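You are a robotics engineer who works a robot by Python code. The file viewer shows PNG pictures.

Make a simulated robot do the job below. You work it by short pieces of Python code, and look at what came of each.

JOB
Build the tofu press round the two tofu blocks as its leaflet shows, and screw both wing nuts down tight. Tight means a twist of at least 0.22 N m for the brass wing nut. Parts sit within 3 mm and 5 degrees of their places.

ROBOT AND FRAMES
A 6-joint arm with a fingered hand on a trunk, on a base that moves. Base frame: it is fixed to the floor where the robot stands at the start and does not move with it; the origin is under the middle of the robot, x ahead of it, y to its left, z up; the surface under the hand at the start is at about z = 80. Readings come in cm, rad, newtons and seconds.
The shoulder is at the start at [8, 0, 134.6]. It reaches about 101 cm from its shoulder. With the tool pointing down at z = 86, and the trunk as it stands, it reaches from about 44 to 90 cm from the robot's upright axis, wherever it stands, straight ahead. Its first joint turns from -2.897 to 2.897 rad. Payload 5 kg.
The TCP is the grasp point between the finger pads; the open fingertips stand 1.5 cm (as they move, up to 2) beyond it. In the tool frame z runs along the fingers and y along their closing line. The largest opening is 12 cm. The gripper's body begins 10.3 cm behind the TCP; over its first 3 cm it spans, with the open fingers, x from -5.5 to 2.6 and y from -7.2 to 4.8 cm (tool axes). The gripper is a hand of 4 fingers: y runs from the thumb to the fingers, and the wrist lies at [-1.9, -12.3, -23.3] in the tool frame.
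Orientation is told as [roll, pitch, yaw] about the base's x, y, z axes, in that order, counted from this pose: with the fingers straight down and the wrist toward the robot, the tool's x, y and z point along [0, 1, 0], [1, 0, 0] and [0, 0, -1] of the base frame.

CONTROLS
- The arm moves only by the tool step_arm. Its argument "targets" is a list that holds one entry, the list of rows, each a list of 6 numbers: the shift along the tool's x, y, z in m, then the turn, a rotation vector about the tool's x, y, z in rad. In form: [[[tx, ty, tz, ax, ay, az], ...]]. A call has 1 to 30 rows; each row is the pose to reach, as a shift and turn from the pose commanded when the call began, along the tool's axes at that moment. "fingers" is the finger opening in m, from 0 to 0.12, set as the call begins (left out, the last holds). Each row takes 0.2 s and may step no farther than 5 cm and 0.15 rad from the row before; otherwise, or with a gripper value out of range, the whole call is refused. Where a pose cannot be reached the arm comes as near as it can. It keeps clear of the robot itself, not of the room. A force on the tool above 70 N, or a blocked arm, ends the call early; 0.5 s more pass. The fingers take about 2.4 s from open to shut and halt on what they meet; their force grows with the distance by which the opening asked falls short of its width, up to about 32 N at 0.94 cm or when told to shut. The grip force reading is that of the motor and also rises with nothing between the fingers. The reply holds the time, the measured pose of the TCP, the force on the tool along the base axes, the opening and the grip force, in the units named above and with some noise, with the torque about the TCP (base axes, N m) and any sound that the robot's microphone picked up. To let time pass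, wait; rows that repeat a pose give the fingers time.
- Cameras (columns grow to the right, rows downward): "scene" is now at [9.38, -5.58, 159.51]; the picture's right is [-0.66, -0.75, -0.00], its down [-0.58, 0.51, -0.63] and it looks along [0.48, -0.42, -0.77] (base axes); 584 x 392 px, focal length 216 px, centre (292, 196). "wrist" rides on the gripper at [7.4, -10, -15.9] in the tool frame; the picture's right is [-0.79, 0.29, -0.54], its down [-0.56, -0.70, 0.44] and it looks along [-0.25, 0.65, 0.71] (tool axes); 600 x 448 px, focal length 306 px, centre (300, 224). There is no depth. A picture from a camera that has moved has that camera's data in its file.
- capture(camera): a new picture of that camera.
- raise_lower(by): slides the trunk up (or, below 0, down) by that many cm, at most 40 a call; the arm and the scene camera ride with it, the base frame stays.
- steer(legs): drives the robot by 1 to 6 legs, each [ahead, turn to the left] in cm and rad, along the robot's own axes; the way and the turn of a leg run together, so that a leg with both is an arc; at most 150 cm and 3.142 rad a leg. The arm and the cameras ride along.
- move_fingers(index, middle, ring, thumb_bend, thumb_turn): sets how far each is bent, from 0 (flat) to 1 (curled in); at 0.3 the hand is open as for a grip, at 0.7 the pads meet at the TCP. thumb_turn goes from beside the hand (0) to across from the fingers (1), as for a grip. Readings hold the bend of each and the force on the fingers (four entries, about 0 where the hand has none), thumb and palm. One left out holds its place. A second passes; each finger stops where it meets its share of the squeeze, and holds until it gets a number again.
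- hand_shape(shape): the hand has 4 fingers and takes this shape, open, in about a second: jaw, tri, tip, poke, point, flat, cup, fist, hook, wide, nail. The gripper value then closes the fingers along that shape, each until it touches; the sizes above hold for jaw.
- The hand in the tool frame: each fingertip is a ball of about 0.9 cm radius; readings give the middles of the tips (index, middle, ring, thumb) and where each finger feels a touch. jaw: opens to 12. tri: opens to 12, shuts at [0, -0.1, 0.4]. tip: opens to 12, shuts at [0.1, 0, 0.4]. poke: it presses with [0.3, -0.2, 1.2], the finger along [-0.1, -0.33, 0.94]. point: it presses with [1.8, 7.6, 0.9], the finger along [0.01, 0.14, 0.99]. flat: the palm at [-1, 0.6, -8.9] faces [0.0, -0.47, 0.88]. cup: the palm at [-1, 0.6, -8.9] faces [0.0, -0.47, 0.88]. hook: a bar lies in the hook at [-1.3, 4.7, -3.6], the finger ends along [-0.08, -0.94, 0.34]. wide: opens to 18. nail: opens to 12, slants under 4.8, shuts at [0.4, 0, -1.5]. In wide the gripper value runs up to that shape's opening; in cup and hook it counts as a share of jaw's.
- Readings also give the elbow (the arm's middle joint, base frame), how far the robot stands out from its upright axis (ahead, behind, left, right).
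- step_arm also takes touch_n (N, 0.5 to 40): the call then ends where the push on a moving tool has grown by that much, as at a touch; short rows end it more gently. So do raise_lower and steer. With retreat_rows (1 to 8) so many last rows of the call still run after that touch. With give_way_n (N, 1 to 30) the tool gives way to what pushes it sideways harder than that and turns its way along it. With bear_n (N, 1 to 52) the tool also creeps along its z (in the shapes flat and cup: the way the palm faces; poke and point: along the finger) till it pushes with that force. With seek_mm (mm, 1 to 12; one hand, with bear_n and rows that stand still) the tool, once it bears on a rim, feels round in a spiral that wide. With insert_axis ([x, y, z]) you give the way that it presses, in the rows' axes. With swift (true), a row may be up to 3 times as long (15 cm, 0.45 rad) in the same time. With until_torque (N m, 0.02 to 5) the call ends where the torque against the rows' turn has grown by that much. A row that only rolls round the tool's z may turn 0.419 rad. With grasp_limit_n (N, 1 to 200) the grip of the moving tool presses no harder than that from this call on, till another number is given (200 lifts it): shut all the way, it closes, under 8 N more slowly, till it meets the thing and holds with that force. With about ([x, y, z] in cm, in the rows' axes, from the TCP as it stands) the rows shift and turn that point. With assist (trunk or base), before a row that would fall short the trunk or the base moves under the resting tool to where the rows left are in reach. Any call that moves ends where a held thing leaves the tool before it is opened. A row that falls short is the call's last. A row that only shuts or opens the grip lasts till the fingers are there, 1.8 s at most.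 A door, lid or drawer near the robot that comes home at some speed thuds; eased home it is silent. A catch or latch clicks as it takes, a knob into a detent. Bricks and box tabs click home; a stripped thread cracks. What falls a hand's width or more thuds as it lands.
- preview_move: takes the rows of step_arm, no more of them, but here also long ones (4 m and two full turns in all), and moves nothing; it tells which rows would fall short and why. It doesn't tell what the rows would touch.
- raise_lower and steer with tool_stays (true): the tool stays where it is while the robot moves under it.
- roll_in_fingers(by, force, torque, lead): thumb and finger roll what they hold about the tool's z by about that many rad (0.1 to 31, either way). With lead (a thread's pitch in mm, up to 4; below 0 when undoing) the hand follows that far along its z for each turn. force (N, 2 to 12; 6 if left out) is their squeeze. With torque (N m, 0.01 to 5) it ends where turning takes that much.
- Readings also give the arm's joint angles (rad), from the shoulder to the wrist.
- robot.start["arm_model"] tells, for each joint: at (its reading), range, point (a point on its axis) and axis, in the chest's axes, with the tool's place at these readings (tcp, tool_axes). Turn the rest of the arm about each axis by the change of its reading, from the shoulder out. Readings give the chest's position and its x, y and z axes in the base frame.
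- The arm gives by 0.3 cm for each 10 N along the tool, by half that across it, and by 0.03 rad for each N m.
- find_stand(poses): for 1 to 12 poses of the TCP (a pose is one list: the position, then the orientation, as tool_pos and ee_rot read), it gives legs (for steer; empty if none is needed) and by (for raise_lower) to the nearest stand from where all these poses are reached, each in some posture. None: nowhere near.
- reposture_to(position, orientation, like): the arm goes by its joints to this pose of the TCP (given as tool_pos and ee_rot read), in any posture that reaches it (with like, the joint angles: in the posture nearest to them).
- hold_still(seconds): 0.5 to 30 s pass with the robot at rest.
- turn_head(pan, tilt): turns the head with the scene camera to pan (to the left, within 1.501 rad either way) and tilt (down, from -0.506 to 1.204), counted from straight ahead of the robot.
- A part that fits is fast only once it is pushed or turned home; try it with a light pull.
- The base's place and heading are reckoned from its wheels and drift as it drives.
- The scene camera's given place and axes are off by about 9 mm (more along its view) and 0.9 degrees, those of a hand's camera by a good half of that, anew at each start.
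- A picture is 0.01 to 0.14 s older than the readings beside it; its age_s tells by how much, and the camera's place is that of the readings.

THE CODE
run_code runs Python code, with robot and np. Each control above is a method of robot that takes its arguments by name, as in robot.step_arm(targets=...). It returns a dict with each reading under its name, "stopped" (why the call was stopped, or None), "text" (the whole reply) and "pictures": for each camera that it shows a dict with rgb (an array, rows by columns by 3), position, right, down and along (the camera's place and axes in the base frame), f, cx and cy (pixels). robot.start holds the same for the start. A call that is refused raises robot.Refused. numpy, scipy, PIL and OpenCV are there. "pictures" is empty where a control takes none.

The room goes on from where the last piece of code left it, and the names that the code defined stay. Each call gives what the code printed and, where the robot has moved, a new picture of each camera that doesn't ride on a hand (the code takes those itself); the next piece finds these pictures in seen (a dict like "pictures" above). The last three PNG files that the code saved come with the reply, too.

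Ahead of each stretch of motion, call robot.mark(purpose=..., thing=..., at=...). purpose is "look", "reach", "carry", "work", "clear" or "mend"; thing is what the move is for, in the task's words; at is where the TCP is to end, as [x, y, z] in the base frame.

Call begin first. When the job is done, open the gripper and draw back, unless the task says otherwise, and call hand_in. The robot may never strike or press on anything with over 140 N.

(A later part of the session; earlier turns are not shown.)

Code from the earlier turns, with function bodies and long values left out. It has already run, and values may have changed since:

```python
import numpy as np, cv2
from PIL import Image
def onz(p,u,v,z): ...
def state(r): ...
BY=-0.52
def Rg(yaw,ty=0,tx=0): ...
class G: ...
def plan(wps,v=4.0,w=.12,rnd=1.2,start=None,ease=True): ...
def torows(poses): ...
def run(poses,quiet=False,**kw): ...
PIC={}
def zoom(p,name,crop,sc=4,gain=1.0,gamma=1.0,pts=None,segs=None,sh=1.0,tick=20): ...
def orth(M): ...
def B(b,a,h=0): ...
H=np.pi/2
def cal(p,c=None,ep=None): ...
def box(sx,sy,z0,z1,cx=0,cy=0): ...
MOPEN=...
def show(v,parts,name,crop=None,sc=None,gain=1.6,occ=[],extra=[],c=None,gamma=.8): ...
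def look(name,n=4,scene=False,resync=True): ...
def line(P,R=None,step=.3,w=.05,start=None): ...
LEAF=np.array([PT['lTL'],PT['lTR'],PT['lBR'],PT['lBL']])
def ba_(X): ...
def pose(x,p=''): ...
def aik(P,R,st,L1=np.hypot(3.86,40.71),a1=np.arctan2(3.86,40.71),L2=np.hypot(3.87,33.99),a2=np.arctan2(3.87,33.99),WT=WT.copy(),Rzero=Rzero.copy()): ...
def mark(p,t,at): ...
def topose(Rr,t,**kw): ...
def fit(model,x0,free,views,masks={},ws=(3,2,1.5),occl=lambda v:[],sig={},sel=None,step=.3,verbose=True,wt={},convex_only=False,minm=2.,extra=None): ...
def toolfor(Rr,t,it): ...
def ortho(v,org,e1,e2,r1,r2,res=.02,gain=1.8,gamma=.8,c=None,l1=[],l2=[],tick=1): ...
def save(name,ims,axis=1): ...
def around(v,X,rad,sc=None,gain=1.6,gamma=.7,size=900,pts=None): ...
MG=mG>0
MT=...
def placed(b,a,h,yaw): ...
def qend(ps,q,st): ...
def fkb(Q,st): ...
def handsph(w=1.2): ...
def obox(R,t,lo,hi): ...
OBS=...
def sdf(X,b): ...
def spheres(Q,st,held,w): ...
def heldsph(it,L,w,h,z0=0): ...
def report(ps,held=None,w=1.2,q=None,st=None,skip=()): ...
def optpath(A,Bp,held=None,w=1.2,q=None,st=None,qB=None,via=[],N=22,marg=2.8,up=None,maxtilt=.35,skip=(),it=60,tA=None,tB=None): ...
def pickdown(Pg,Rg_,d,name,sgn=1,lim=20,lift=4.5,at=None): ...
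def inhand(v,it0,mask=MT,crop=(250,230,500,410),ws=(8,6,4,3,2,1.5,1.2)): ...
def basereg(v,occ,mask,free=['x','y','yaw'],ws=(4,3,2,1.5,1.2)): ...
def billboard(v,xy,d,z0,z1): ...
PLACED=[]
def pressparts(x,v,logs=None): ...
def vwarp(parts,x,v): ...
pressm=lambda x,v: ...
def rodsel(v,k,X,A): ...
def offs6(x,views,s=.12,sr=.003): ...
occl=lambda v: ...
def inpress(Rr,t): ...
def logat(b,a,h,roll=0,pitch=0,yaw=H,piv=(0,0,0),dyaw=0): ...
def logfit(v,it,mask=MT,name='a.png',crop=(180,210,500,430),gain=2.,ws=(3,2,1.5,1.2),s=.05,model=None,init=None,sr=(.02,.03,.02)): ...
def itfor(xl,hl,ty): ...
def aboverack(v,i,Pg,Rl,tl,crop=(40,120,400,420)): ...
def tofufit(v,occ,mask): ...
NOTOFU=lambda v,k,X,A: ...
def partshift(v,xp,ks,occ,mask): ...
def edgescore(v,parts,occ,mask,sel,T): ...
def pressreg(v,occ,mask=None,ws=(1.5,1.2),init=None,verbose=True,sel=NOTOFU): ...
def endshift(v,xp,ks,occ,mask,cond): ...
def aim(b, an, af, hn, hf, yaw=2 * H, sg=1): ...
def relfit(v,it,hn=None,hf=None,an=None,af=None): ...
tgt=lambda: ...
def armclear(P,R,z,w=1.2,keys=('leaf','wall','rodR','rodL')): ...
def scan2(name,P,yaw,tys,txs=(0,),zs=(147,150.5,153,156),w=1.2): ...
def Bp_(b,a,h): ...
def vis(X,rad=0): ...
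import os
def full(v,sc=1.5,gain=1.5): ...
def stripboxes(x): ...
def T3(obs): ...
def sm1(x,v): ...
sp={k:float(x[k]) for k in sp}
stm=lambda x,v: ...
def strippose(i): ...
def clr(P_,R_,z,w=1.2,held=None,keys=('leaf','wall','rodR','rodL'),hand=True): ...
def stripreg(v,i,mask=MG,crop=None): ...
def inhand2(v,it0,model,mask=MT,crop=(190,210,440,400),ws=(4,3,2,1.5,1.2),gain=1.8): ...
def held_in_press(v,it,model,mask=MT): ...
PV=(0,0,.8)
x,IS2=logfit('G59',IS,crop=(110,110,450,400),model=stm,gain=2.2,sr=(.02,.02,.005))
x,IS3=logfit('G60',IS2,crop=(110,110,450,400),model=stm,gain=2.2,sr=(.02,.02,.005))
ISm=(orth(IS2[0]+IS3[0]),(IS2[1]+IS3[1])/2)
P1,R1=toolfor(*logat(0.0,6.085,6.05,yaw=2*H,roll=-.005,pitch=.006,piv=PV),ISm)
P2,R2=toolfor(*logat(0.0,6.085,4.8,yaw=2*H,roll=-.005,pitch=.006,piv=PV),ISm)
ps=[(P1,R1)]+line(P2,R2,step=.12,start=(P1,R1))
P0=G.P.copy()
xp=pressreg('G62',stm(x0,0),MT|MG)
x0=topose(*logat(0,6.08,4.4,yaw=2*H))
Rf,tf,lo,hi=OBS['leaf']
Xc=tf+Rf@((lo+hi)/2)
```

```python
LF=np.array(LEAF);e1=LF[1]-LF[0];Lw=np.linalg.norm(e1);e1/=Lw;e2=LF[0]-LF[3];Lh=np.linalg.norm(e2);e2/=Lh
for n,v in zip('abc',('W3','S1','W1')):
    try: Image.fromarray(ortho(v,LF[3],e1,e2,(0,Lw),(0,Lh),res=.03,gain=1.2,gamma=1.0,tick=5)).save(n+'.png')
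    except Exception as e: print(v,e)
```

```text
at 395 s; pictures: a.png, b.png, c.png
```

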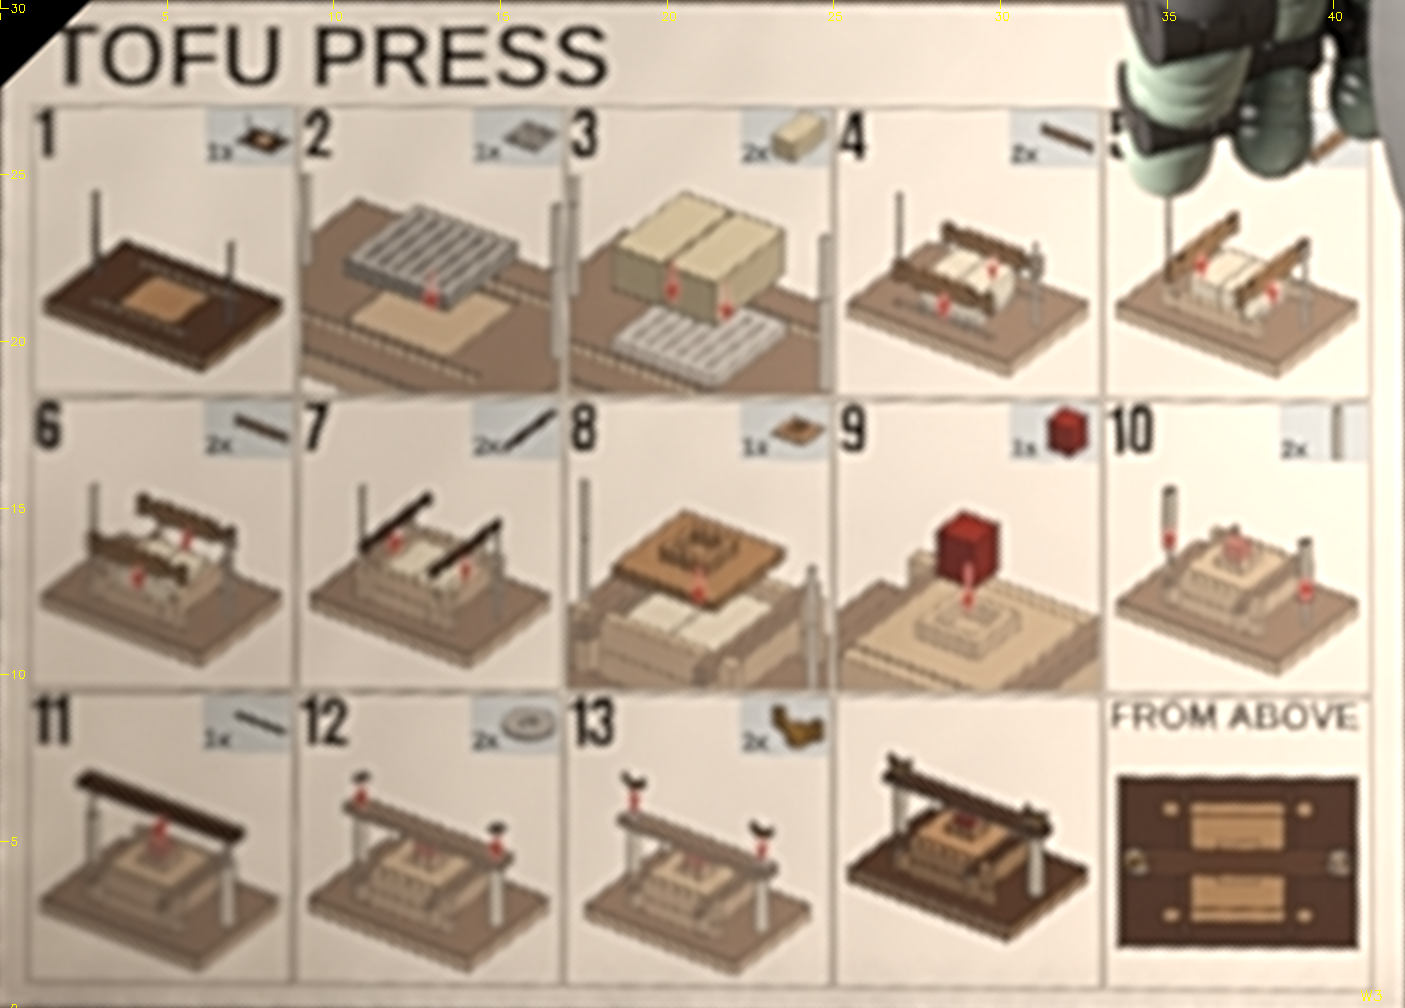

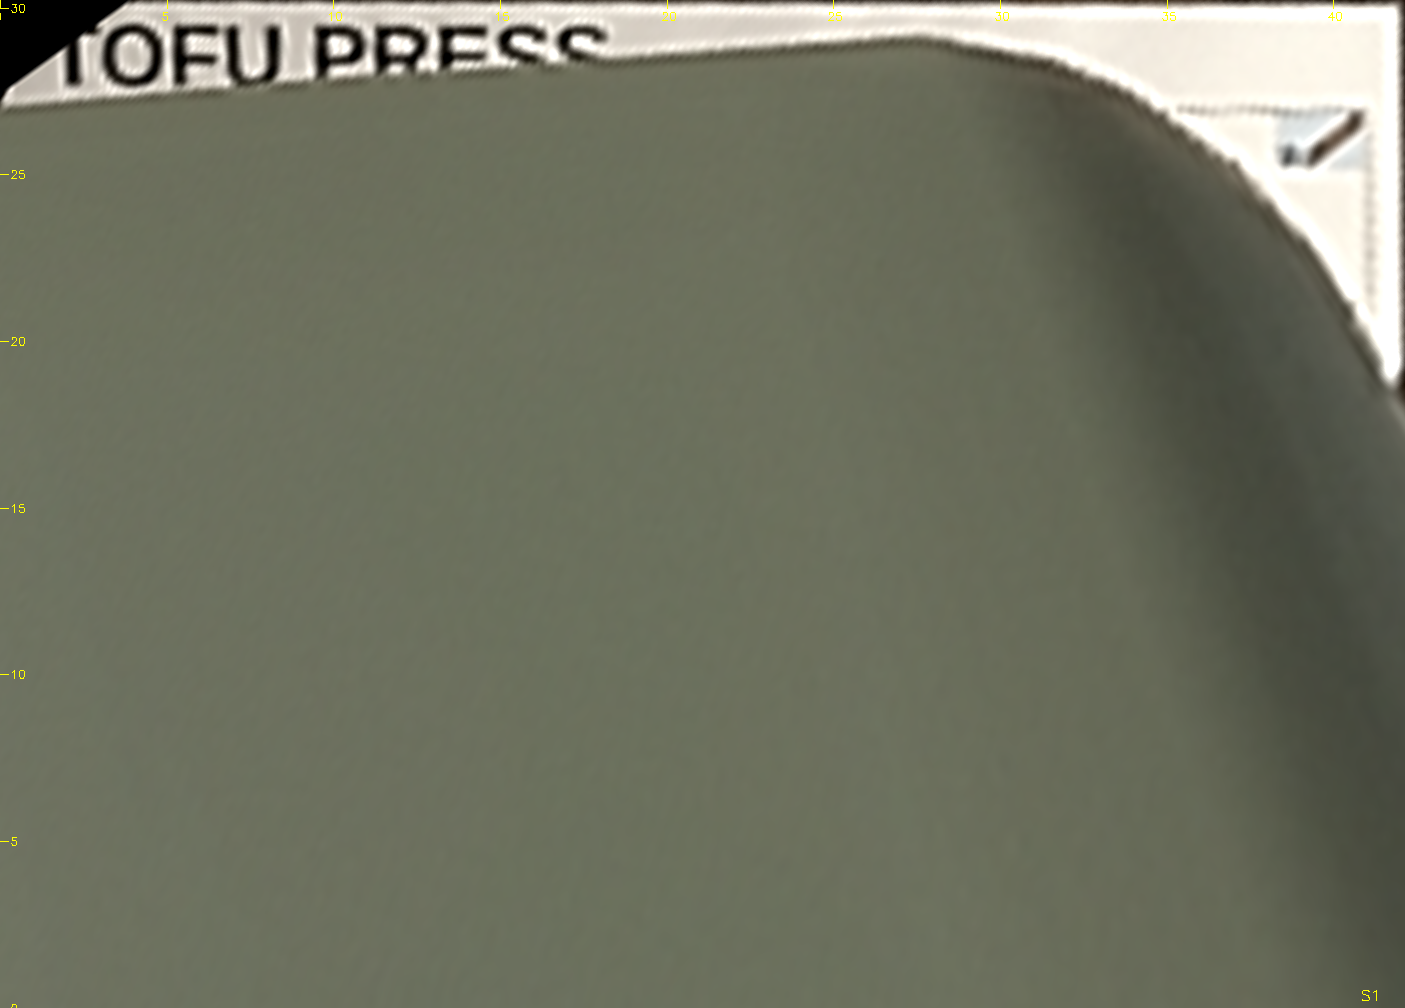

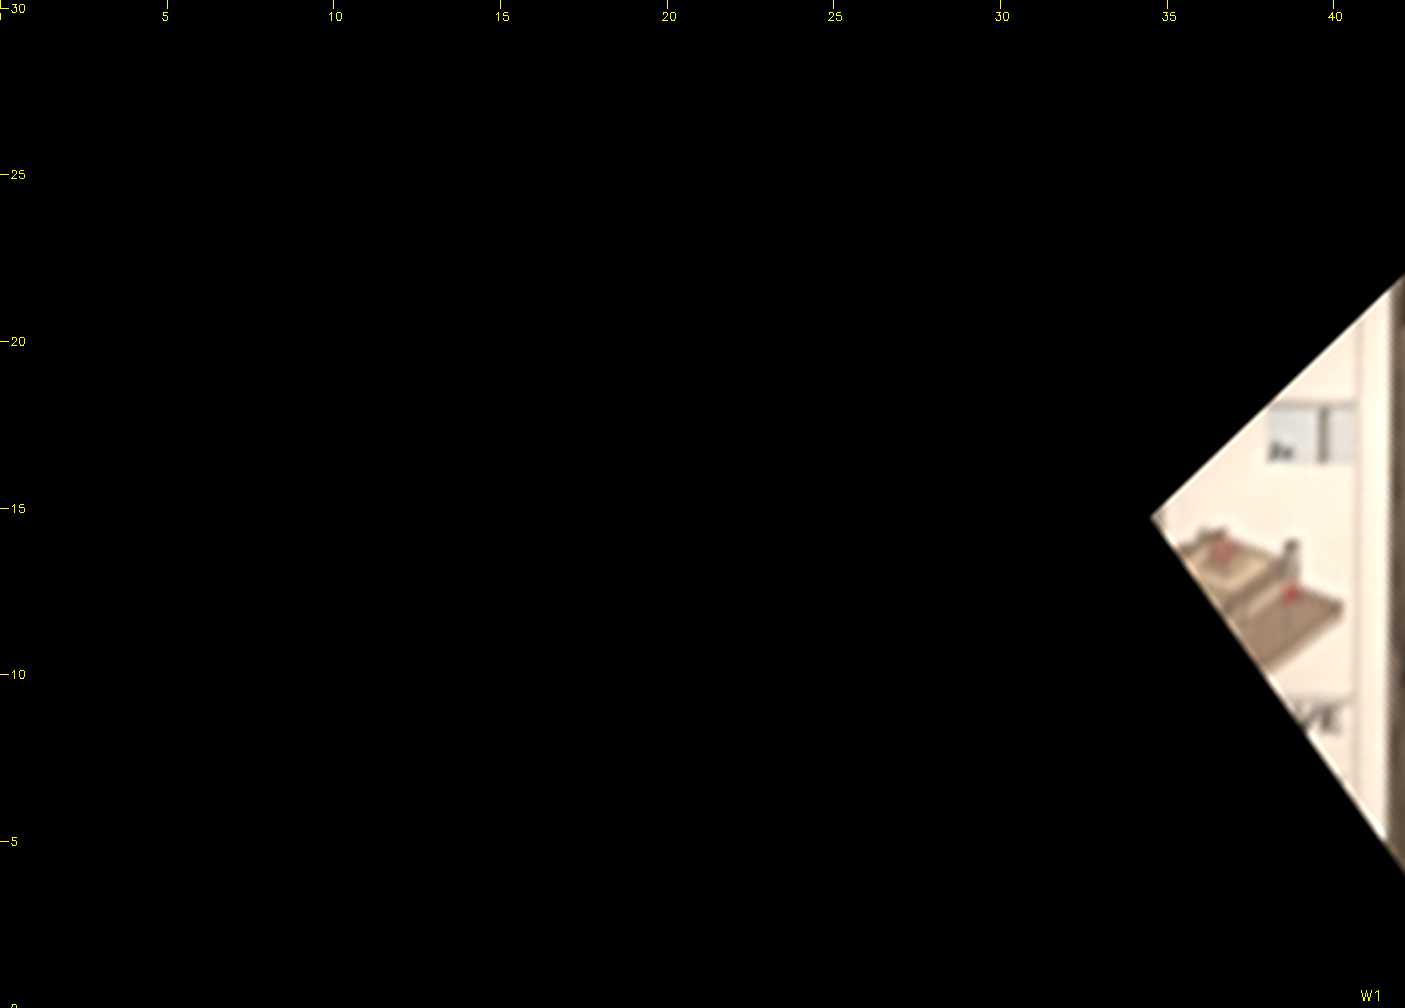

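```python
Xl=np.array([44,-81,82.]);print(vis(Xl)[:20])
save('a.png',[around(v,Xl,8,size=650,gain=1.3) for v in ('T1','T2','G22')])
save('b.png',[around(v,Xl,8,size=650,gain=1.3) for v in ('G57','G3','G12')])
```

```text
[(np.float64(18.7), 'G57'), (np.float64(9.7), 'G3'), (np.float64(9.3), 'T2'), (np.float64(9.3), 'G1'), (np.float64(9.1), 'G2'), (np.float64(9.0), 'T3'), (np.float64(8.8), 'G12'), (np.float64(8.7), 'G21'), (np.float64(8.4), 'G4'), (np.float64(8.4), 'G13'), (np.float64(8.3), 'G22'), (np.float64(8.1), 'T1'), (np.float64(7.5), 'G38'), (np.float64(6.9), 'W5'), (np.float64(6.9), 'W4'), (np.float64(6.8), 'W6'), (np.float64(6.2), 'G46'), (np.float64(6.1), 'G45'), (np.float64(5.9), 'W2'), (np.float64(5.4), 'T9')]
at 395 s; pictures: a.png, b.png
```

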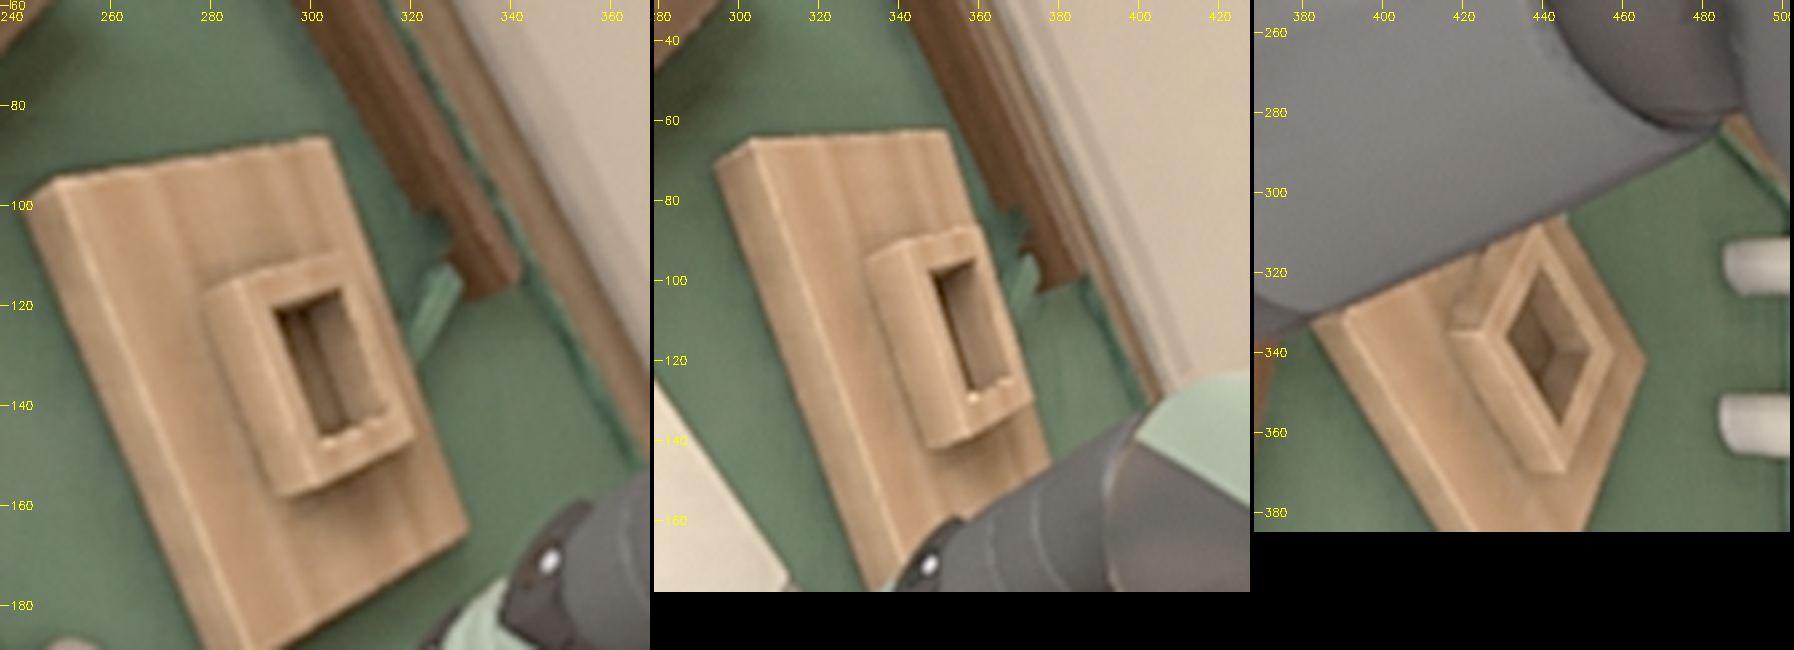

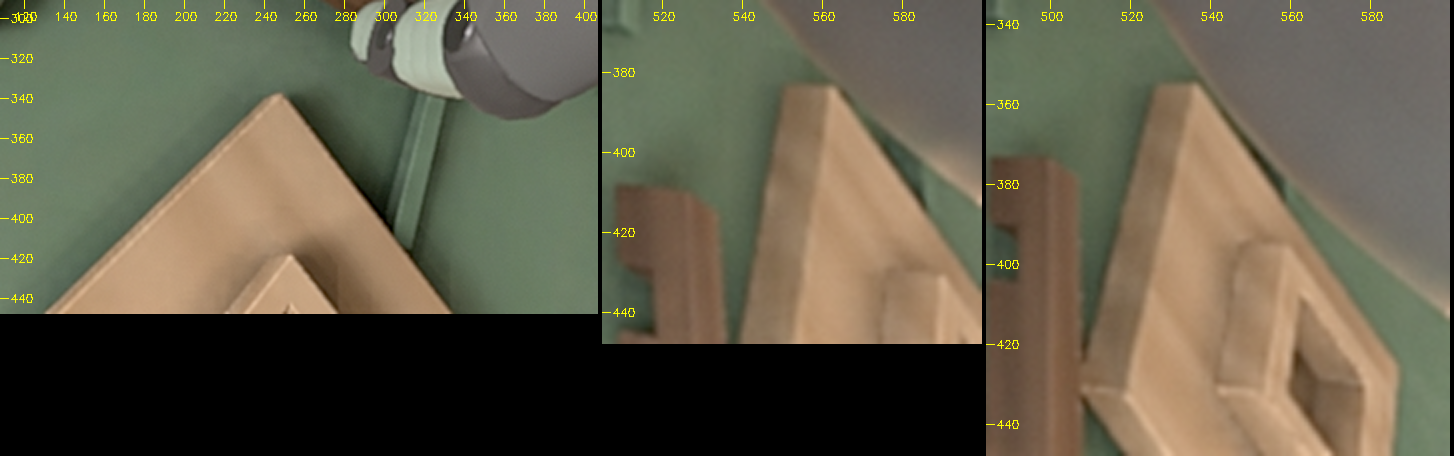

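```python
c=cal(PIC['T1']);cs=np.array([onz(c,u,w,82.05) for u,w in [(249,94.5),(303.5,86.5),(331.5,165),(288,191)]]);print(cs,np.linalg.norm(cs-np.roll(cs,1,0),axis=1))
def lidboxes(x):
    T,so,si,sh=x['T'],x['so'],x['si'],x['sh'];e=(so+si)/4;wl=(so-si)/2
    return [box(x['Lx'],x['Ly'],0,T),box(so,wl,T,T+sh,0,e),box(so,wl,T,T+sh,0,-e),box(wl,si,T,T+sh,e,0),box(wl,si,T,T+sh,-e,0)]
e=cs[1]-cs[0]+cs[2]-cs[3]
ld=dict(x=cs[:,0].mean(),y=cs[:,1].mean(),z=80.86,yaw=float(np.arctan2(e[1],e[0])),Lx=10.4,Ly=10.4,T=1.2,so=4.6,si=3.1,sh=1.2);print(ld)
ldm=lambda x,v:vwarp([(*pose(x),lidboxes(x))],x,v)
vs=['T1','T2','G22','G57','G12','G38','G3']
save('a.png',[show(v,ldm(ld,v),None,sc=4) for v in ('T1','G22','G12')])
```

```text
[[ 41.76 -72.55  82.05]
 [ 49.29 -80.05  82.05]
 [ 41.8  -87.45  82.05]
 [ 34.3  -80.01  82.05]] [10.55 10.62 10.53 10.56]
{'x': np.float64(41.78885278566703), 'y': np.float64(-80.01510875073055), 'z': 80.86, 'yaw': -0.7823589294412582, 'Lx': 10.4, 'Ly': 10.4, 'T': 1.2, 'so': 4.6, 'si': 3.1, 'sh': 1.2}
at 395 s; pictures: a.png
```

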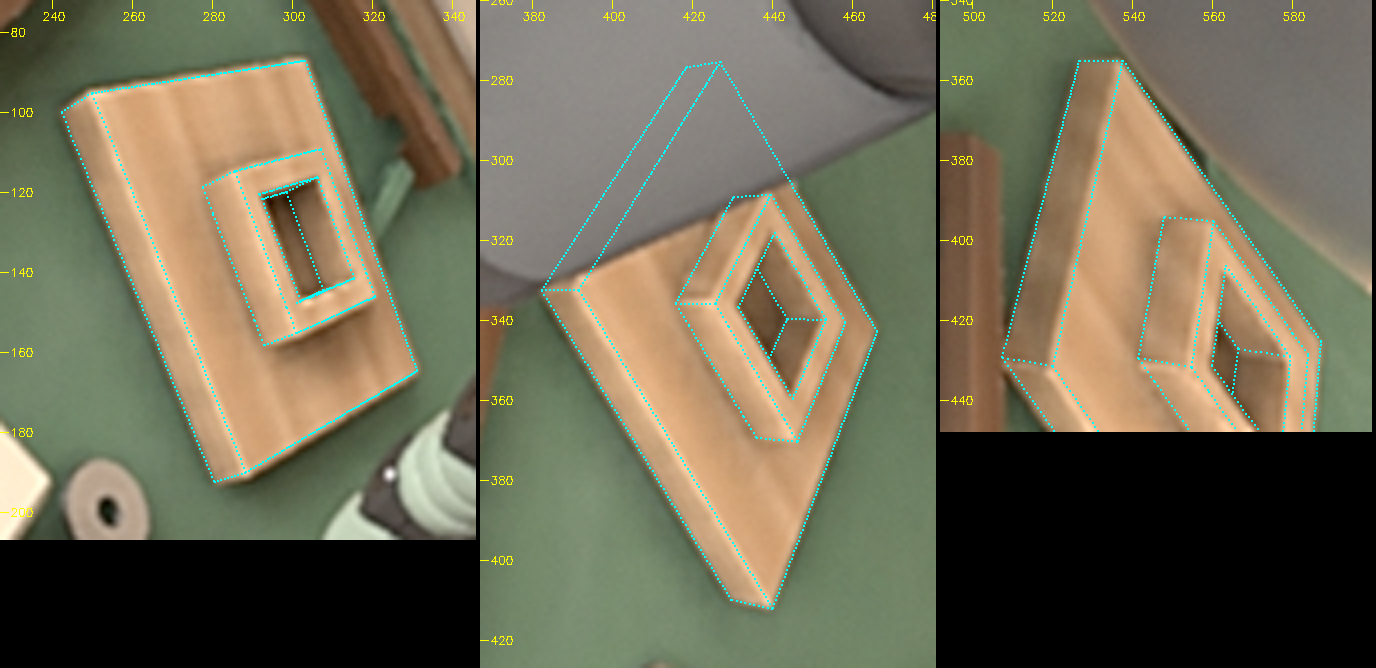

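```python
MS={v:MG|MT for v in vs};MS['T1']=MOPEN;MS['T2']=MOPEN
x,ks,s2=offs6(ld,vs,.12,.002);fr=['x','y','z','yaw','Lx','Ly','T','so','si','sh'];s2.update(z=.05)
x=fit(ldm,x,fr+ks,vs,MS,ws=(2,1.5,1.2),sig=s2,verbose=False,step=.15);ld={k:float(x[k]) for k in ld};print({k:round(v,3) for k,v in ld.items()})
save('a.png',[show(v,ldm(x,v),None,sc=4) for v in ('T1','G22','G57')])
Xr=np.array([21.5,-85,82.5]);print(vis(Xr)[:12])
save('b.png',[around(v,Xr,5,size=450,gain=1.3) for v in ('T1','T10','T11','W1')])
save('c.png',[full('G51'),full('G52')])
```

```text
{'x': 41.768, 'y': -80.015, 'z': 80.855, 'yaw': -0.778, 'Lx': 10.372, 'Ly': 10.506, 'T': 1.255, 'so': 4.722, 'si': 3.11, 'sh': 1.134}
[(np.float64(10.0), 'T11'), (np.float64(9.3), 'T10'), (np.float64(5.4), 'W1'), (np.float64(2.8), 'W14s'), (np.float64(2.8), 'W13s'), (np.float64(2.7), 'W15s'), (np.float64(2.6), 'W22s'), (np.float64(2.6), 'W21s'), (np.float64(2.6), 'W17s'), (np.float64(2.6), 'W16s'), (np.float64(2.5), 'W7s'), (np.float64(2.5), 'W6s')]
at 395 s; pictures: b.png, c.png
```

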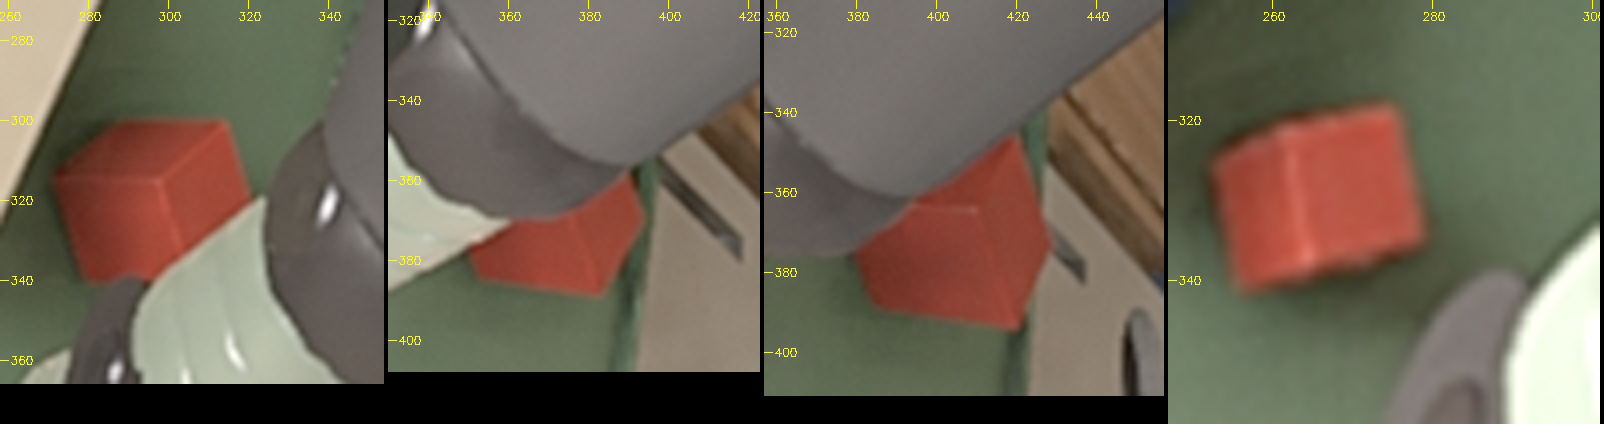

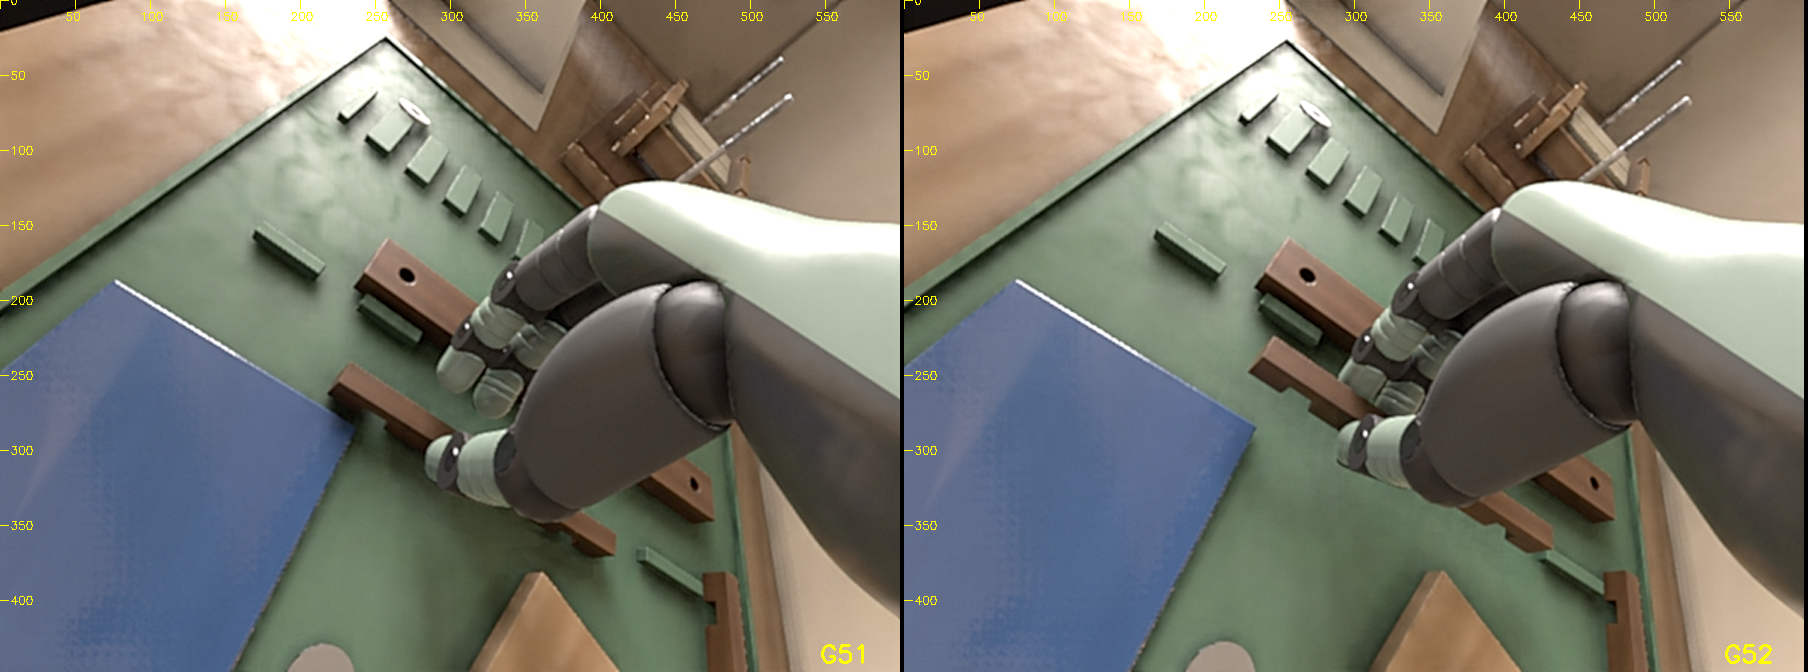

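```python
for v in ['W7','W8','W9','W10','W11','W12','W13','T2','T3','T4']:
    p=PIC[v]
    if 'r' in p:
        r=p['r'];print(v,r['t'],r['shape'],r['tool_pos'],r['ee_rot'],'w',r['gripper_width'],r['fingertips'],r['finger forces'],r.get('touch'),r.get('mean force'),r['bend'])
import re
for i,t in enumerate(G.log[:16]):
    L=[l for l in t.split('\n') if l.split(':')[0] in('t','tool_pos','contact_force','gripper_width','finger forces','touch','fingertips') or ':' not in l or l.startswith('stopped')]
    print(i,' | '.join(L))
```

```text
W8 52.3 tri [61.67, -54.28, 82.97] [-0.004, -0.007, -0.442] w 11.1 [[1.2, 6.45, 0.46], [-1.06, 6.34, 0.48], [-3.27, -0.82, -6.54], [-0.01, -6.61, 0.37]] [0.0, 0.0, 0.0, 0.0, 0.0, 0.0] None [0.3, -0.05, 0.0] [0.33, 0.33, 0.95, 0.32, 0.97]
W9 54.5 tri [61.81, -54.27, 83.22] [-0.004, -0.009, -0.442] w 8.8 [[1.12, 5.18, 0.49], [-1.11, 5.31, 0.45], [-3.33, -0.63, -7.2], [-0.04, -5.28, 0.42]] [2.0, 1.1, 0.0, 0.1, 4.6, 0.0] [[1.1, 4.77, 1.1], [-1.09, 4.71, 1.03], None, [-0.03, -4.82, 1.02]] [0.19, 0.35, 5.71] [0.41, 0.41, 0.99, 0.4, 0.99]
W10 61.8 tri [61.82, -54.32, 85.74] [-0.004, -0.007, -0.442] w 9.34 [[1.01, 5.57, 0.48], [-1.19, 5.62, 0.53], [-3.35, -0.5, -7.71], [0.1, -5.39, 0.39]] [6.8, 4.6, 0.0, 0.0, 11.4, 0.1] [[1.13, 4.9, 0.6], [-1.16, 4.88, 0.55], None, [0.09, -4.63, 0.51]] [0.38, 0.13, -1.06] [0.39, 0.38, 1.0, 0.4, 0.98]
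W11 67.0 tri [65.38, -35.79, 99.99] [0.0, 0.004, 0.95] w 8.59 [[1.24, 5.11, 0.45], [-1.16, 5.05, 0.41], [-3.28, -0.83, -6.54], [0.04, -5.18, 0.47]] [0.0, 0.0, 0.0, 0.0, 0.0, 0.0] None [0.05, -0.31, -0.22] [0.42, 0.42, 0.95, 0.41, 0.99]
W12 72.8 tip [64.53, -42.81, 100.03] [0.079, 0.003, 1.44] w 11.16 [[0.04, 6.42, 0.43], [-1.21, -0.41, -5.57], [-3.28, -0.83, -6.54], [-0.01, -6.54, 0.38]] [0.1, 0.0, 0.0, 0.0, 0.0, 0.1] None [-0.17, 0.19, 0.2] [0.32, 0.93, 0.95, 0.33, 0.97]
W13 81.8 tip [64.56, -42.74, 86.97] [0.08, 0.003, 1.44] w 11.16 [[0.04, 6.42, 0.43], [-1.21, -0.41, -5.57], [-3.28, -0.83, -6.54], [-0.01, -6.54, 0.38]] [0.1, 0.0, 0.0, 0.1, 0.0, 0.0] None [-0.13, -0.17, -0.07] [0.32, 0.93, 0.95, 0.33, 0.97]
T2 136.5 tri [23.48, -74.62, 83.81] [-0.381, 0.069, -0.405] w 10.85 [[1.03, 6.32, 0.48], [-1.07, 6.27, 0.5], [-3.35, -0.82, -6.46], [-0.02, -6.37, 0.21]] [0.0, 0.0, 0.1, 0.0, 0.0, 0.0] None [0.17, 0.2, -0.23] [0.34, 0.34, 0.95, 0.35, 0.98]
T3 140.0 tri [23.67, -74.6, 85.82] [-0.38, 0.069, -0.406] w 9.24 [[1.13, 5.52, 0.45], [-1.1, 5.57, 0.52], [-3.35, -0.5, -7.83], [0.02, -5.42, 0.46]] [2.9, 2.8, 0.0, 0.0, 5.7, 0.1] [[1.08, 4.86, 0.63], [-1.13, 4.77, 0.48], None, [0.06, -4.62, 0.12]] [0.09, 0.42, -1.89] [0.39, 0.39, 1.0, 0.4, 0.99]
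T4 146.9 tri [66.31, -30.28, 89.81] [-0.379, 0.072, -0.628] w 9.24 [[1.17, 5.46, 0.45], [-1.08, 5.5, 0.44], [-3.35, -0.5, -7.83], [0.02, -5.42, 0.46]] [2.9, 2.7, 0.0, 0.1, 5.6, 0.0] [[1.2, 4.77, 0.64], [-1.2, 4.76, 0.46], None, [0.0, -4.64, 0.11]] [-0.08, -0.05, -1.74] [0.39, 0.39, 1.0, 0.4, 0.99]
0 t: 8.3 | tool_pos: [35.89, -51.97, 111.96] | contact_force: [-0.3, 0.0, 0.1] | gripper_width: 11.97 | finger forces: [0.0, 0.0, 0.0, 0.0, 0.0, 0.0] | fingertips: [[0.78, 6.81, 0.38], [-1.47, 6.88, 0.49], [-3.52, 6.88, -0.06], [0.03, -6.91, 0.21]]
1 t: 10.8 | tool_pos: [27.65, -20.6, 107.01] | contact_force: [-0.2, -0.2, 0.4] | gripper_width: 11.97 | finger forces: [0.0, 0.0, 0.0, 0.0, 0.1, 0.0] | fingertips: [[0.78, 6.81, 0.38], [-1.47, 6.88, 0.49], [-3.52, 6.88, -0.06], [0.03, -6.91, 0.21]]
2 t: 14.1 | tool_pos: [52.04, -53.97, 103.96] | contact_force: [-0.1, 0.6, -0.5] | gripper_width: 11.97 | finger forces: [0.0, 0.1, 0.0, 0.0, 0.0, 0.0] | fingertips: [[0.78, 6.81, 0.38], [-1.47, 6.88, 0.49], [-3.52, 6.88, -0.06], [0.03, -6.91, 0.21]]
3 t: 45.7 | tool_pos: [62.07, -54.28, 91.29] | contact_force: [-0.5, 0.5, -1.1] | gripper_width: 11.08 | finger forces: [0.0, 0.0, 0.0, 0.1, 0.0, 0.0] | fingertips: [[1.11, 6.41, 0.49], [-1.11, 6.38, 0.38], [-3.27, -0.82, -6.54], [-0.01, -6.61, 0.37]]
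4 t: 47.6 | tool_pos: [61.68, -54.17, 84.08] | contact_force: [-0.7, -1.0, -0.3] | gripper_width: 11.08 | finger forces: [0.0, 0.0, 0.0, 0.1, 0.0, 0.0] | fingertips: [[1.11, 6.41, 0.49], [-1.11, 6.38, 0.38], [-3.27, -0.82, -6.54], [-0.01, -6.61, 0.37]]
5 t: 50.9 | tool_pos: [61.89, -54.34, 82.45] | contact_force: [0.8, -0.6, 1.9] | gripper_width: 11.1 | finger forces: [0.6, 1.3, 0.0, 0.0, 0.1, 0.1] | fingertips: [[1.1, 6.47, 0.53], [-1.11, 6.38, 0.38], [-3.27, -0.82, -6.54], [-0.01, -6.61, 0.37]] | touch: [[1.12, 5.88, 1.05], [-1.1, 6.03, 1.05], -, -]
6 t: 51.8 | tool_pos: [61.66, -54.27, 82.97] | contact_force: [0.1, 0.4, 0.4] | gripper_width: 11.2 | finger forces: [0.0, 0.0, 0.1, 0.0, 0.0, 0.1] | fingertips: [[1.1, 6.47, 0.53], [-1.06, 6.34, 0.48], [-3.27, -0.82, -6.54], [-0.01, -6.61, 0.37]]
7 t: 54.0 | tool_pos: [61.79, -54.27, 83.22] | contact_force: [-0.1, 1.2, 5.5] | gripper_width: 9.01 | finger forces: [1.6, 0.9, 0.1, 0.1, 5.1, 0.0] | fingertips: [[1.12, 5.18, 0.49], [-1.11, 5.31, 0.45], [-3.31, -0.66, -7.33], [-0.04, -5.28, 0.42]] | touch: [[1.11, 4.72, 1.12], [-1.04, 4.83, 1.06], -, [-0.05, -4.86, 1.0]]
8 t: 57.3 | tool_pos: [61.72, -54.29, 82.63] | contact_force: [0.0, -0.6, -0.3] | gripper_width: 10.51 | finger forces: [0.0, 0.0, 0.0, 0.0, 0.0, 0.0] | fingertips: [[1.11, 6.2, 0.48], [-1.04, 6.13, 0.49], [-3.28, -0.78, -6.58], [-0.01, -6.23, 0.35]]
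9 t: 59.0 | tool_pos: [61.8, -54.38, 82.62] | contact_force: [4.3, -2.5, 0.7] | gripper_width: 9.61 | finger forces: [7.9, 6.4, 0.0, 0.0, 9.9, 0.0] | fingertips: [[1.2, 5.71, 0.51], [-1.15, 5.89, 0.52], [-3.23, -0.72, -7.49], [-0.05, -5.3, 0.43]] | touch: [[1.08, 5.09, 0.47], [-1.45, 5.66, 1.11], -, [-0.02, -4.46, 0.55]]
10 t: 61.3 | tool_pos: [61.84, -54.33, 85.77] | contact_force: [0.2, 0.0, -0.5] | gripper_width: 9.34 | finger forces: [6.9, 4.7, 0.0, 0.0, 11.6, 0.0] | fingertips: [[1.01, 5.57, 0.48], [-1.19, 5.62, 0.53], [-3.35, -0.5, -7.71], [0.1, -5.39, 0.39]] | touch: [[1.16, 4.89, 0.58], [-1.13, 4.89, 0.61], -, [0.17, -4.78, 0.46]]
11 t: 66.4 | tool_pos: [65.37, -35.79, 100.0] | contact_force: [0.2, 0.5, 0.2] | gripper_width: 8.56 | finger forces: [0.0, 0.1, 0.0, 0.1, 0.0, 0.0] | fingertips: [[1.24, 5.11, 0.45], [-1.16, 5.05, 0.41], [-3.28, -0.83, -6.54], [0.04, -5.18, 0.47]] | stopped in row 15: the held thing left the tool; the commanded pose is now the measured one
12 t: 72.3 | tool_pos: [64.54, -42.77, 100.06] | contact_force: [0.6, -0.3, 0.5] | gripper_width: 11.16 | finger forces: [0.0, 0.0, 0.2, 0.0, 0.0, 0.0] | fingertips: [[0.04, 6.42, 0.43], [-1.21, -0.41, -5.57], [-3.28, -0.83, -6.54], [-0.01, -6.54, 0.38]]
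13 t: 83.0 | tool_pos: [64.49, -42.6, 84.79] | contact_force: [0.6, 0.0, -0.2] | gripper_width: 11.16 | finger forces: [0.1, 0.0, 0.0, 0.1, 0.1, 0.0] | fingertips: [[0.04, 6.42, 0.43], [-1.21, -0.41, -5.57], [-3.28, -0.83, -6.54], [-0.01, -6.54, 0.38]]
14 t: 85.0 | tool_pos: [64.51, -42.57, 84.06] | contact_force: [0.1, 0.1, 1.7] | gripper_width: 11.16 | finger forces: [0.9, 0.1, 0.0, 0.0, 0.1, 0.1] | fingertips: [[0.04, 6.42, 0.43], [-1.21, -0.41, -5.57], [-3.28, -0.83, -6.54], [-0.01, -6.54, 0.38]] | touch: [[0.06, 6.47, 1.24], -, -, -] | stopped in row 8: the force on the tool changed by as much as was asked; the commanded pose now lies on the row's line, as far along as the tool got
15 t: 85.6 | tool_pos: [64.49, -42.54, 84.04] | contact_force: [-1.1, 0.0, 0.5] | gripper_width: 10.83 | finger forces: [0.1, 0.1, 0.1, 0.1, 0.0, 0.0] | fingertips: [[0.0, 6.34, 0.35], [-1.21, -0.41, -5.57], [-3.28, -0.83, -6.54], [-0.01, -6.54, 0.38]]
at 395 s; pictures: none, as the robot has not moved
```

```python
ld.update(Lx=10.45,Ly=10.45,T=1.22,sh=1.18)
Rd,td=pose(ld);OBS['lid']=obox(Rd,td,[-5.25,-5.25,0],[5.25,5.25,2.4])
q_,st=state(G.last)
RgL=Rg(ld['yaw']+H);Pg=td+[0,0,ld['T']+1.5]
print(clr(Pg,RgL,149.2,w=6,keys=('wall','shelfR','sl1','sl2')),clr(Pg+[0,0,5],RgL,149.2,w=6,keys=('wall','shelfR','sl1','sl2')))
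print(clr(B(0,0,4.85+2.7),Rg(BY+H),149.2,w=6))
A=(G.P+[0,0,2.2],G.R);Bp=(Pg+[0,0,4.0],RgL)
for via in ([(B(6.5,-11,12),Rg(BY+1.55))],[(B(1,-11,17.5),Rg(BY+1.55))]):
    wp=optpath(A,Bp,None,w=4.0,via=via,N=26,marg=2.5)
    ps=line(G.P+[0,0,1.0],step=.5);ps+=plan(wp+[(Pg+[0,0,2.4],RgL)],3.8,.13,1.0,start=ps[-1])
    print(report(ps,None,w=4.0));print(np.round([ba_(p[0]) for p in ps],1).tolist())
    print(robot.preview_move(targets=[torows(ps+[(Pg-[0,0,.3],RgL)])])['text'][:100])
```

```text
None None
([2.5, 9.5, 4.6, 5.2], 20.6, array([-0.95,  0.46,  0.  ,  1.2 ,  0.59, -1.39, -1.17]))
Traceback (most recent call last):
  File "code225", line 9, in <module>
    wp=optpath(A,Bp,None,w=4.0,via=via,N=26,marg=2.5)
  File "code125", line 56, in optpath
    keys.append(near(aik(*Bp,st),keys[-1] if qB is None else qB));assert all(k is not None for k in keys),keys
                                                                         ~~~^^^^^^^^^^^^^^^^^^^^^^^^^^^^^
AssertionError: [array([-1.01,  0.65,  0.  ,  0.9 ,  0.62, -1.29, -1.24]), array([-0.73,  0.53,  0.  ,  1.21,  0.63, -1.57, -1.28]), None]
at 395 s; pictures: none, as the robot has not moved
```

```python
def solsall(P_,R_,z): return [np.round(q,2).tolist() for q in aik(P_,R_,np.r_[st[:3],z]) if q[5]<0 and abs(q[4])<1.75]
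for k in (0,1,-1,2):
    for z in (156,152,149,146,143,140):
        print('lid yaw %.2f'%(ld['yaw']+k*H),z,solsall(Pg,Rg(ld['yaw']+k*H),z))
for k in (0,1,-1):
    for z in (156,153,150,147,144):
        print('place',k,z,clr(B(0,0,4.85+2.7),Rg(BY+k*H),z,w=6))
```

```text
lid yaw -0.78 156 [[-0.07, 0.33, 0.0, 0.99, 0.25, -0.72, -0.41]]
lid yaw -0.78 152 [[-0.07, 0.3, 0.0, 1.17, 0.22, -0.85, -0.37]]
lid yaw -0.78 149 [[-0.07, 0.28, 0.0, 1.28, 0.2, -0.95, -0.34]]
lid yaw -0.78 146 [[-0.07, 0.28, 0.0, 1.38, 0.19, -1.03, -0.32]]
lid yaw -0.78 143 [[-0.07, 0.28, 0.0, 1.46, 0.18, -1.12, -0.3]]
lid yaw -0.78 140 [[-0.07, 0.29, 0.0, 1.54, 0.18, -1.2, -0.29]]
lid yaw 0.79 156 []
lid yaw 0.79 152 []
lid yaw 0.79 149 []
lid yaw 0.79 146 []
lid yaw 0.79 143 []
lid yaw 0.79 140 [[0.02, 0.83, 0.0, 0.59, 0.6, -1.67, -1.95]]
lid yaw -2.35 156 []
lid yaw -2.35 152 [[-0.36, 0.6, 0.0, 0.67, -0.67, -1.34, 1.77]]
lid yaw -2.35 149 [[-0.36, 0.55, 0.0, 0.85, -0.65, -1.44, 1.69]]
lid yaw -2.35 146 [[-0.36, 0.53, 0.0, 0.98, -0.65, -1.53, 1.62]]
lid yaw -2.35 143 [[-0.36, 0.52, 0.0, 1.09, -0.65, -1.61, 1.56]]
lid yaw -2.35 140 [[-0.36, 0.51, 0.0, 1.18, -0.65, -1.68, 1.51]]
lid yaw 2.36 156 []
lid yaw 2.36 152 []
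lid yaw 2.36 149 []
lid yaw 2.36 146 []
lid yaw 2.36 143 []
lid yaw 2.36 140 []
place 0 156 ([2.0, 9.2, 6.2, 9.1], 12.8, array([-1.26,  0.3 ,  0.  ,  1.25, -0.48, -1.09,  0.87]))
place 0 153 ([1.1, 9.2, 6.2, 9.1], 12.7, array([-1.26,  0.29,  0.  ,  1.34, -0.46, -1.18,  0.83]))
place 0 150 ([0.2, 9.2, 6.2, 9.1], 12.7, array([-1.26,  0.29,  0.  ,  1.43, -0.45, -1.25,  0.79]))
place 0 147 ([-0.7, 9.2, 6.2, 9.1], 12.8, array([-1.26,  0.3 ,  0.  ,  1.51, -0.44, -1.33,  0.75]))
place 0 144 ([-1.5, 9.2, 6.2, 9.1], 12.9, array([-1.26,  0.31,  0.  ,  1.58, -0.43, -1.41,  0.71]))
place 1 156 ([5.6, 9.5, 4.6, 5.2], 21.2, array([-0.95,  0.49,  0.  ,  0.95,  0.62, -1.21, -1.3 ]))
place 1 153 ([4.1, 9.5, 4.6, 5.2], 20.8, array([-0.95,  0.47,  0.  ,  1.07,  0.6 , -1.29, -1.23]))
place 1 150 ([2.8, 9.5, 4.6, 5.2], 20.6, array([-0.95,  0.46,  0.  ,  1.17,  0.59, -1.37, -1.18]))
place 1 147 ([1.6, 9.5, 4.6, 5.2], 20.6, array([-0.95,  0.46,  0.  ,  1.26,  0.58, -1.44, -1.13]))
place 1 144 ([0.7, 9.5, 4.6, 5.2], 20.7, array([-0.95,  0.47,  0.  ,  1.34,  0.58, -1.51, -1.08]))
place -1 156 None
place -1 153 None
place -1 150 None
place -1 147 None
place -1 144 ([4.1, 3.6, 5.2, 4.7], 16.5, array([-1.31,  0.87,  0.  ,  0.61, -0.47, -1.93,  2.3 ]))
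at 395 s; pictures: none, as the robot has not moved
```

```python
RgL=Rg(ld['yaw'])
A=(G.P+[0,0,2.2],G.R);Bp=(Pg+[0,0,4.0],RgL)
for via in ([(B(1,-11,17.5),Rg(BY+1.1))],[(B(6.5,-11,12),Rg(BY+1.1))]):
    wp=optpath(A,Bp,None,w=4.0,via=via,N=26,marg=2.5)
    ps=line(G.P+[0,0,1.0],step=.5);ps+=plan(wp+[(Pg+[0,0,2.4],RgL)],3.8,.13,1.0,start=ps[-1])
    print(report(ps,None,w=4.0));print(np.round([ba_(p[0]) for p in ps],1).tolist())
    print(robot.preview_move(targets=[torows(ps+[(Pg-[0,0,.3],RgL)])])['text'][:100])
```

```text
opt cost 29.6 pen 0.04
rows 22 mdq 0.13 q4min 0.83 |q6|max 1.48 {'desk': '3.2(row21,hand6)', 'stack': '0.8(row0,hand0)', 'logB': '1.0(row0,hand7)', 'rodR': '2.8(row6,hand2)', 'rodL': '0.2(row1,hand10)', 'leaf': '3.6(row0,arm)', 'logL': '1.2(row0,hand0)', 'lid': '1.3(row21,hand6)'} qend [-0.07  0.28  0.    1.35  0.19 -1.01 -0.33]
True
[[2.8, 6.2, 7.1], [2.8, 6.2, 7.6], [2.9, 5.8, 8.3], [3.4, 3.8, 9.7], [4.2, 0.4, 10.9], [4.8, -3.1, 11.7], [5.3, -6.8, 12.2], [5.6, -10.6, 12.5], [5.8, -14.4, 12.5], [6.0, -18.1, 12.4], [6.1, -21.9, 12.1], [6.3, -25.6, 11.7], [6.5, -29.3, 11.1], [6.6, -33.0, 10.5], [6.9, -36.7, 9.7], [7.1, -40.4, 8.9], [7.3, -44.1, 8.1], [7.5, -47.8, 7.1], [7.7, -51.4, 6.2], [7.9, -54.8, 5.2], [8.0, -56.7, 3.9], [8.0, -57.0, 3.2]]
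every row is in reach
fingertips at the last pose, as now bent (base frame): [[43.7, -80.5, 82.7], [
opt cost 28.8 pen 0.06
rows 22 mdq 0.13 q4min 0.83 |q6|max 1.40 {'desk': '3.2(row21,hand6)', 'stack': '0.8(row0,hand0)', 'logB': '1.0(row0,hand7)', 'rodR': '2.6(row6,hand2)', 'rodL': '0.2(row1,hand10)', 'leaf': '3.6(row0,arm)', 'logL': '1.2(row0,hand0)', 'logR': '3.6(row5,hand0)', 'lid': '1.3(row21,hand6)'} qend [-0.07  0.28  0.    1.35  0.19 -1.01 -0.33]
True
[[2.8, 6.2, 7.1], [2.8, 6.2, 7.6], [2.9, 5.8, 8.3], [3.4, 3.9, 9.5], [4.2, 0.4, 10.6], [5.0, -3.2, 11.1], [5.7, -6.9, 11.2], [6.2, -10.6, 11.2], [6.6, -14.3, 10.9], [7.0, -18.0, 10.6], [7.2, -21.7, 10.1], [7.5, -25.5, 9.6], [7.6, -29.1, 9.1], [7.8, -32.8, 8.6], [7.9, -36.5, 8.0], [8.0, -40.2, 7.4], [8.0, -43.9, 6.9], [8.1, -47.6, 6.3], [8.1, -51.3, 5.7], [8.1, -54.8, 4.9], [8.0, -56.7, 3.9], [8.0, -57.0, 3.2]]
every row is in reach
fingertips at the last pose, as now bent (base frame): [[43.7, -80.5, 82.7], [
at 395 s; pictures: scene
```

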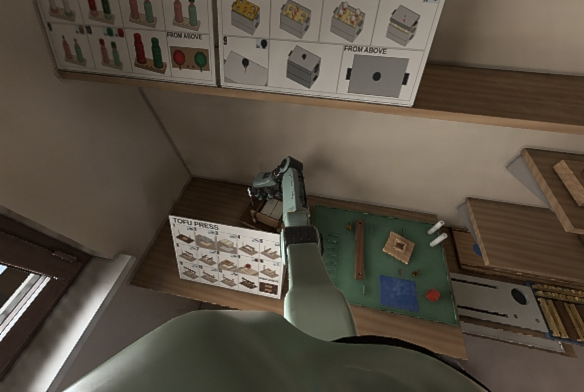

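```python
wp=optpath(A,Bp,None,w=2.0,via=[(B(5,-11,13.5),Rg(BY+1.1))],N=26,marg=3.0)
ps=line(G.P+[0,0,1.0],step=.5);ps+=plan(wp+[(Pg+[0,0,2.2],RgL)],3.8,.13,1.0,start=ps[-1])
assert report(ps,None,w=1.8)
k=next(i for i,p in enumerate(ps) if ba_(p[0])[1]<-22);print(k)
mark('reach','lid',Pg)
r=run(ps[:k],quiet=True);assert not r['stopped']
r=run(ps[k:],fingers=.058)
look('G63');Image.fromarray(full('G63',2)).save('b.png')
```

```text
opt cost 28.5 pen 0.04
rows 22 mdq 0.11 q4min 0.83 |q6|max 1.43 {'desk': '3.0(row21,hand6)', 'stack': '0.8(row0,hand0)', 'logB': '0.9(row0,hand7)', 'rodR': '3.1(row6,hand3)', 'rodL': '0.7(row1,hand10)', 'leaf': '3.6(row0,arm)', 'logL': '0.2(row0,hand0)', 'logR': '3.1(row6,hand7)', 'lid': '1.1(row21,hand6)'} qend [-0.07  0.28  0.    1.35  0.2  -1.01 -0.33]
11
t 400.5 pos [41.92, -80.11, 85.51] rot [0.008, 0.002, -0.778] F [1.0, -0.2, -0.2] M [-0.01, 0.01, -0.01] w 5.79 ff [0.0, 0.0, 0.1, 0.0, 0.1, 0.0] q [-0.072, 0.281, 0.0, 1.337, 0.199, -1.002, -0.326] z 149.18
G63 cam [ 42.04 -79.97  85.48] [0.0046, 0.0039, -0.7762] read [41.94, -80.09, 85.52] [0.006, 0.001, -0.778] w 5.79 tips [[1.15, 3.77, 0.49], [-1.11, 3.77, 0.36], [-3.32, -0.84, -6.63], [-0.02, -3.93, 0.27]] ff [0.1, 0.0, 0.0, 0.1, 0.1, 0.0] meanF [-0.08, -0.04, -0.03] M [0.03, -0.01, 0.0]
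at 401 s; pictures: scene, b.png
```

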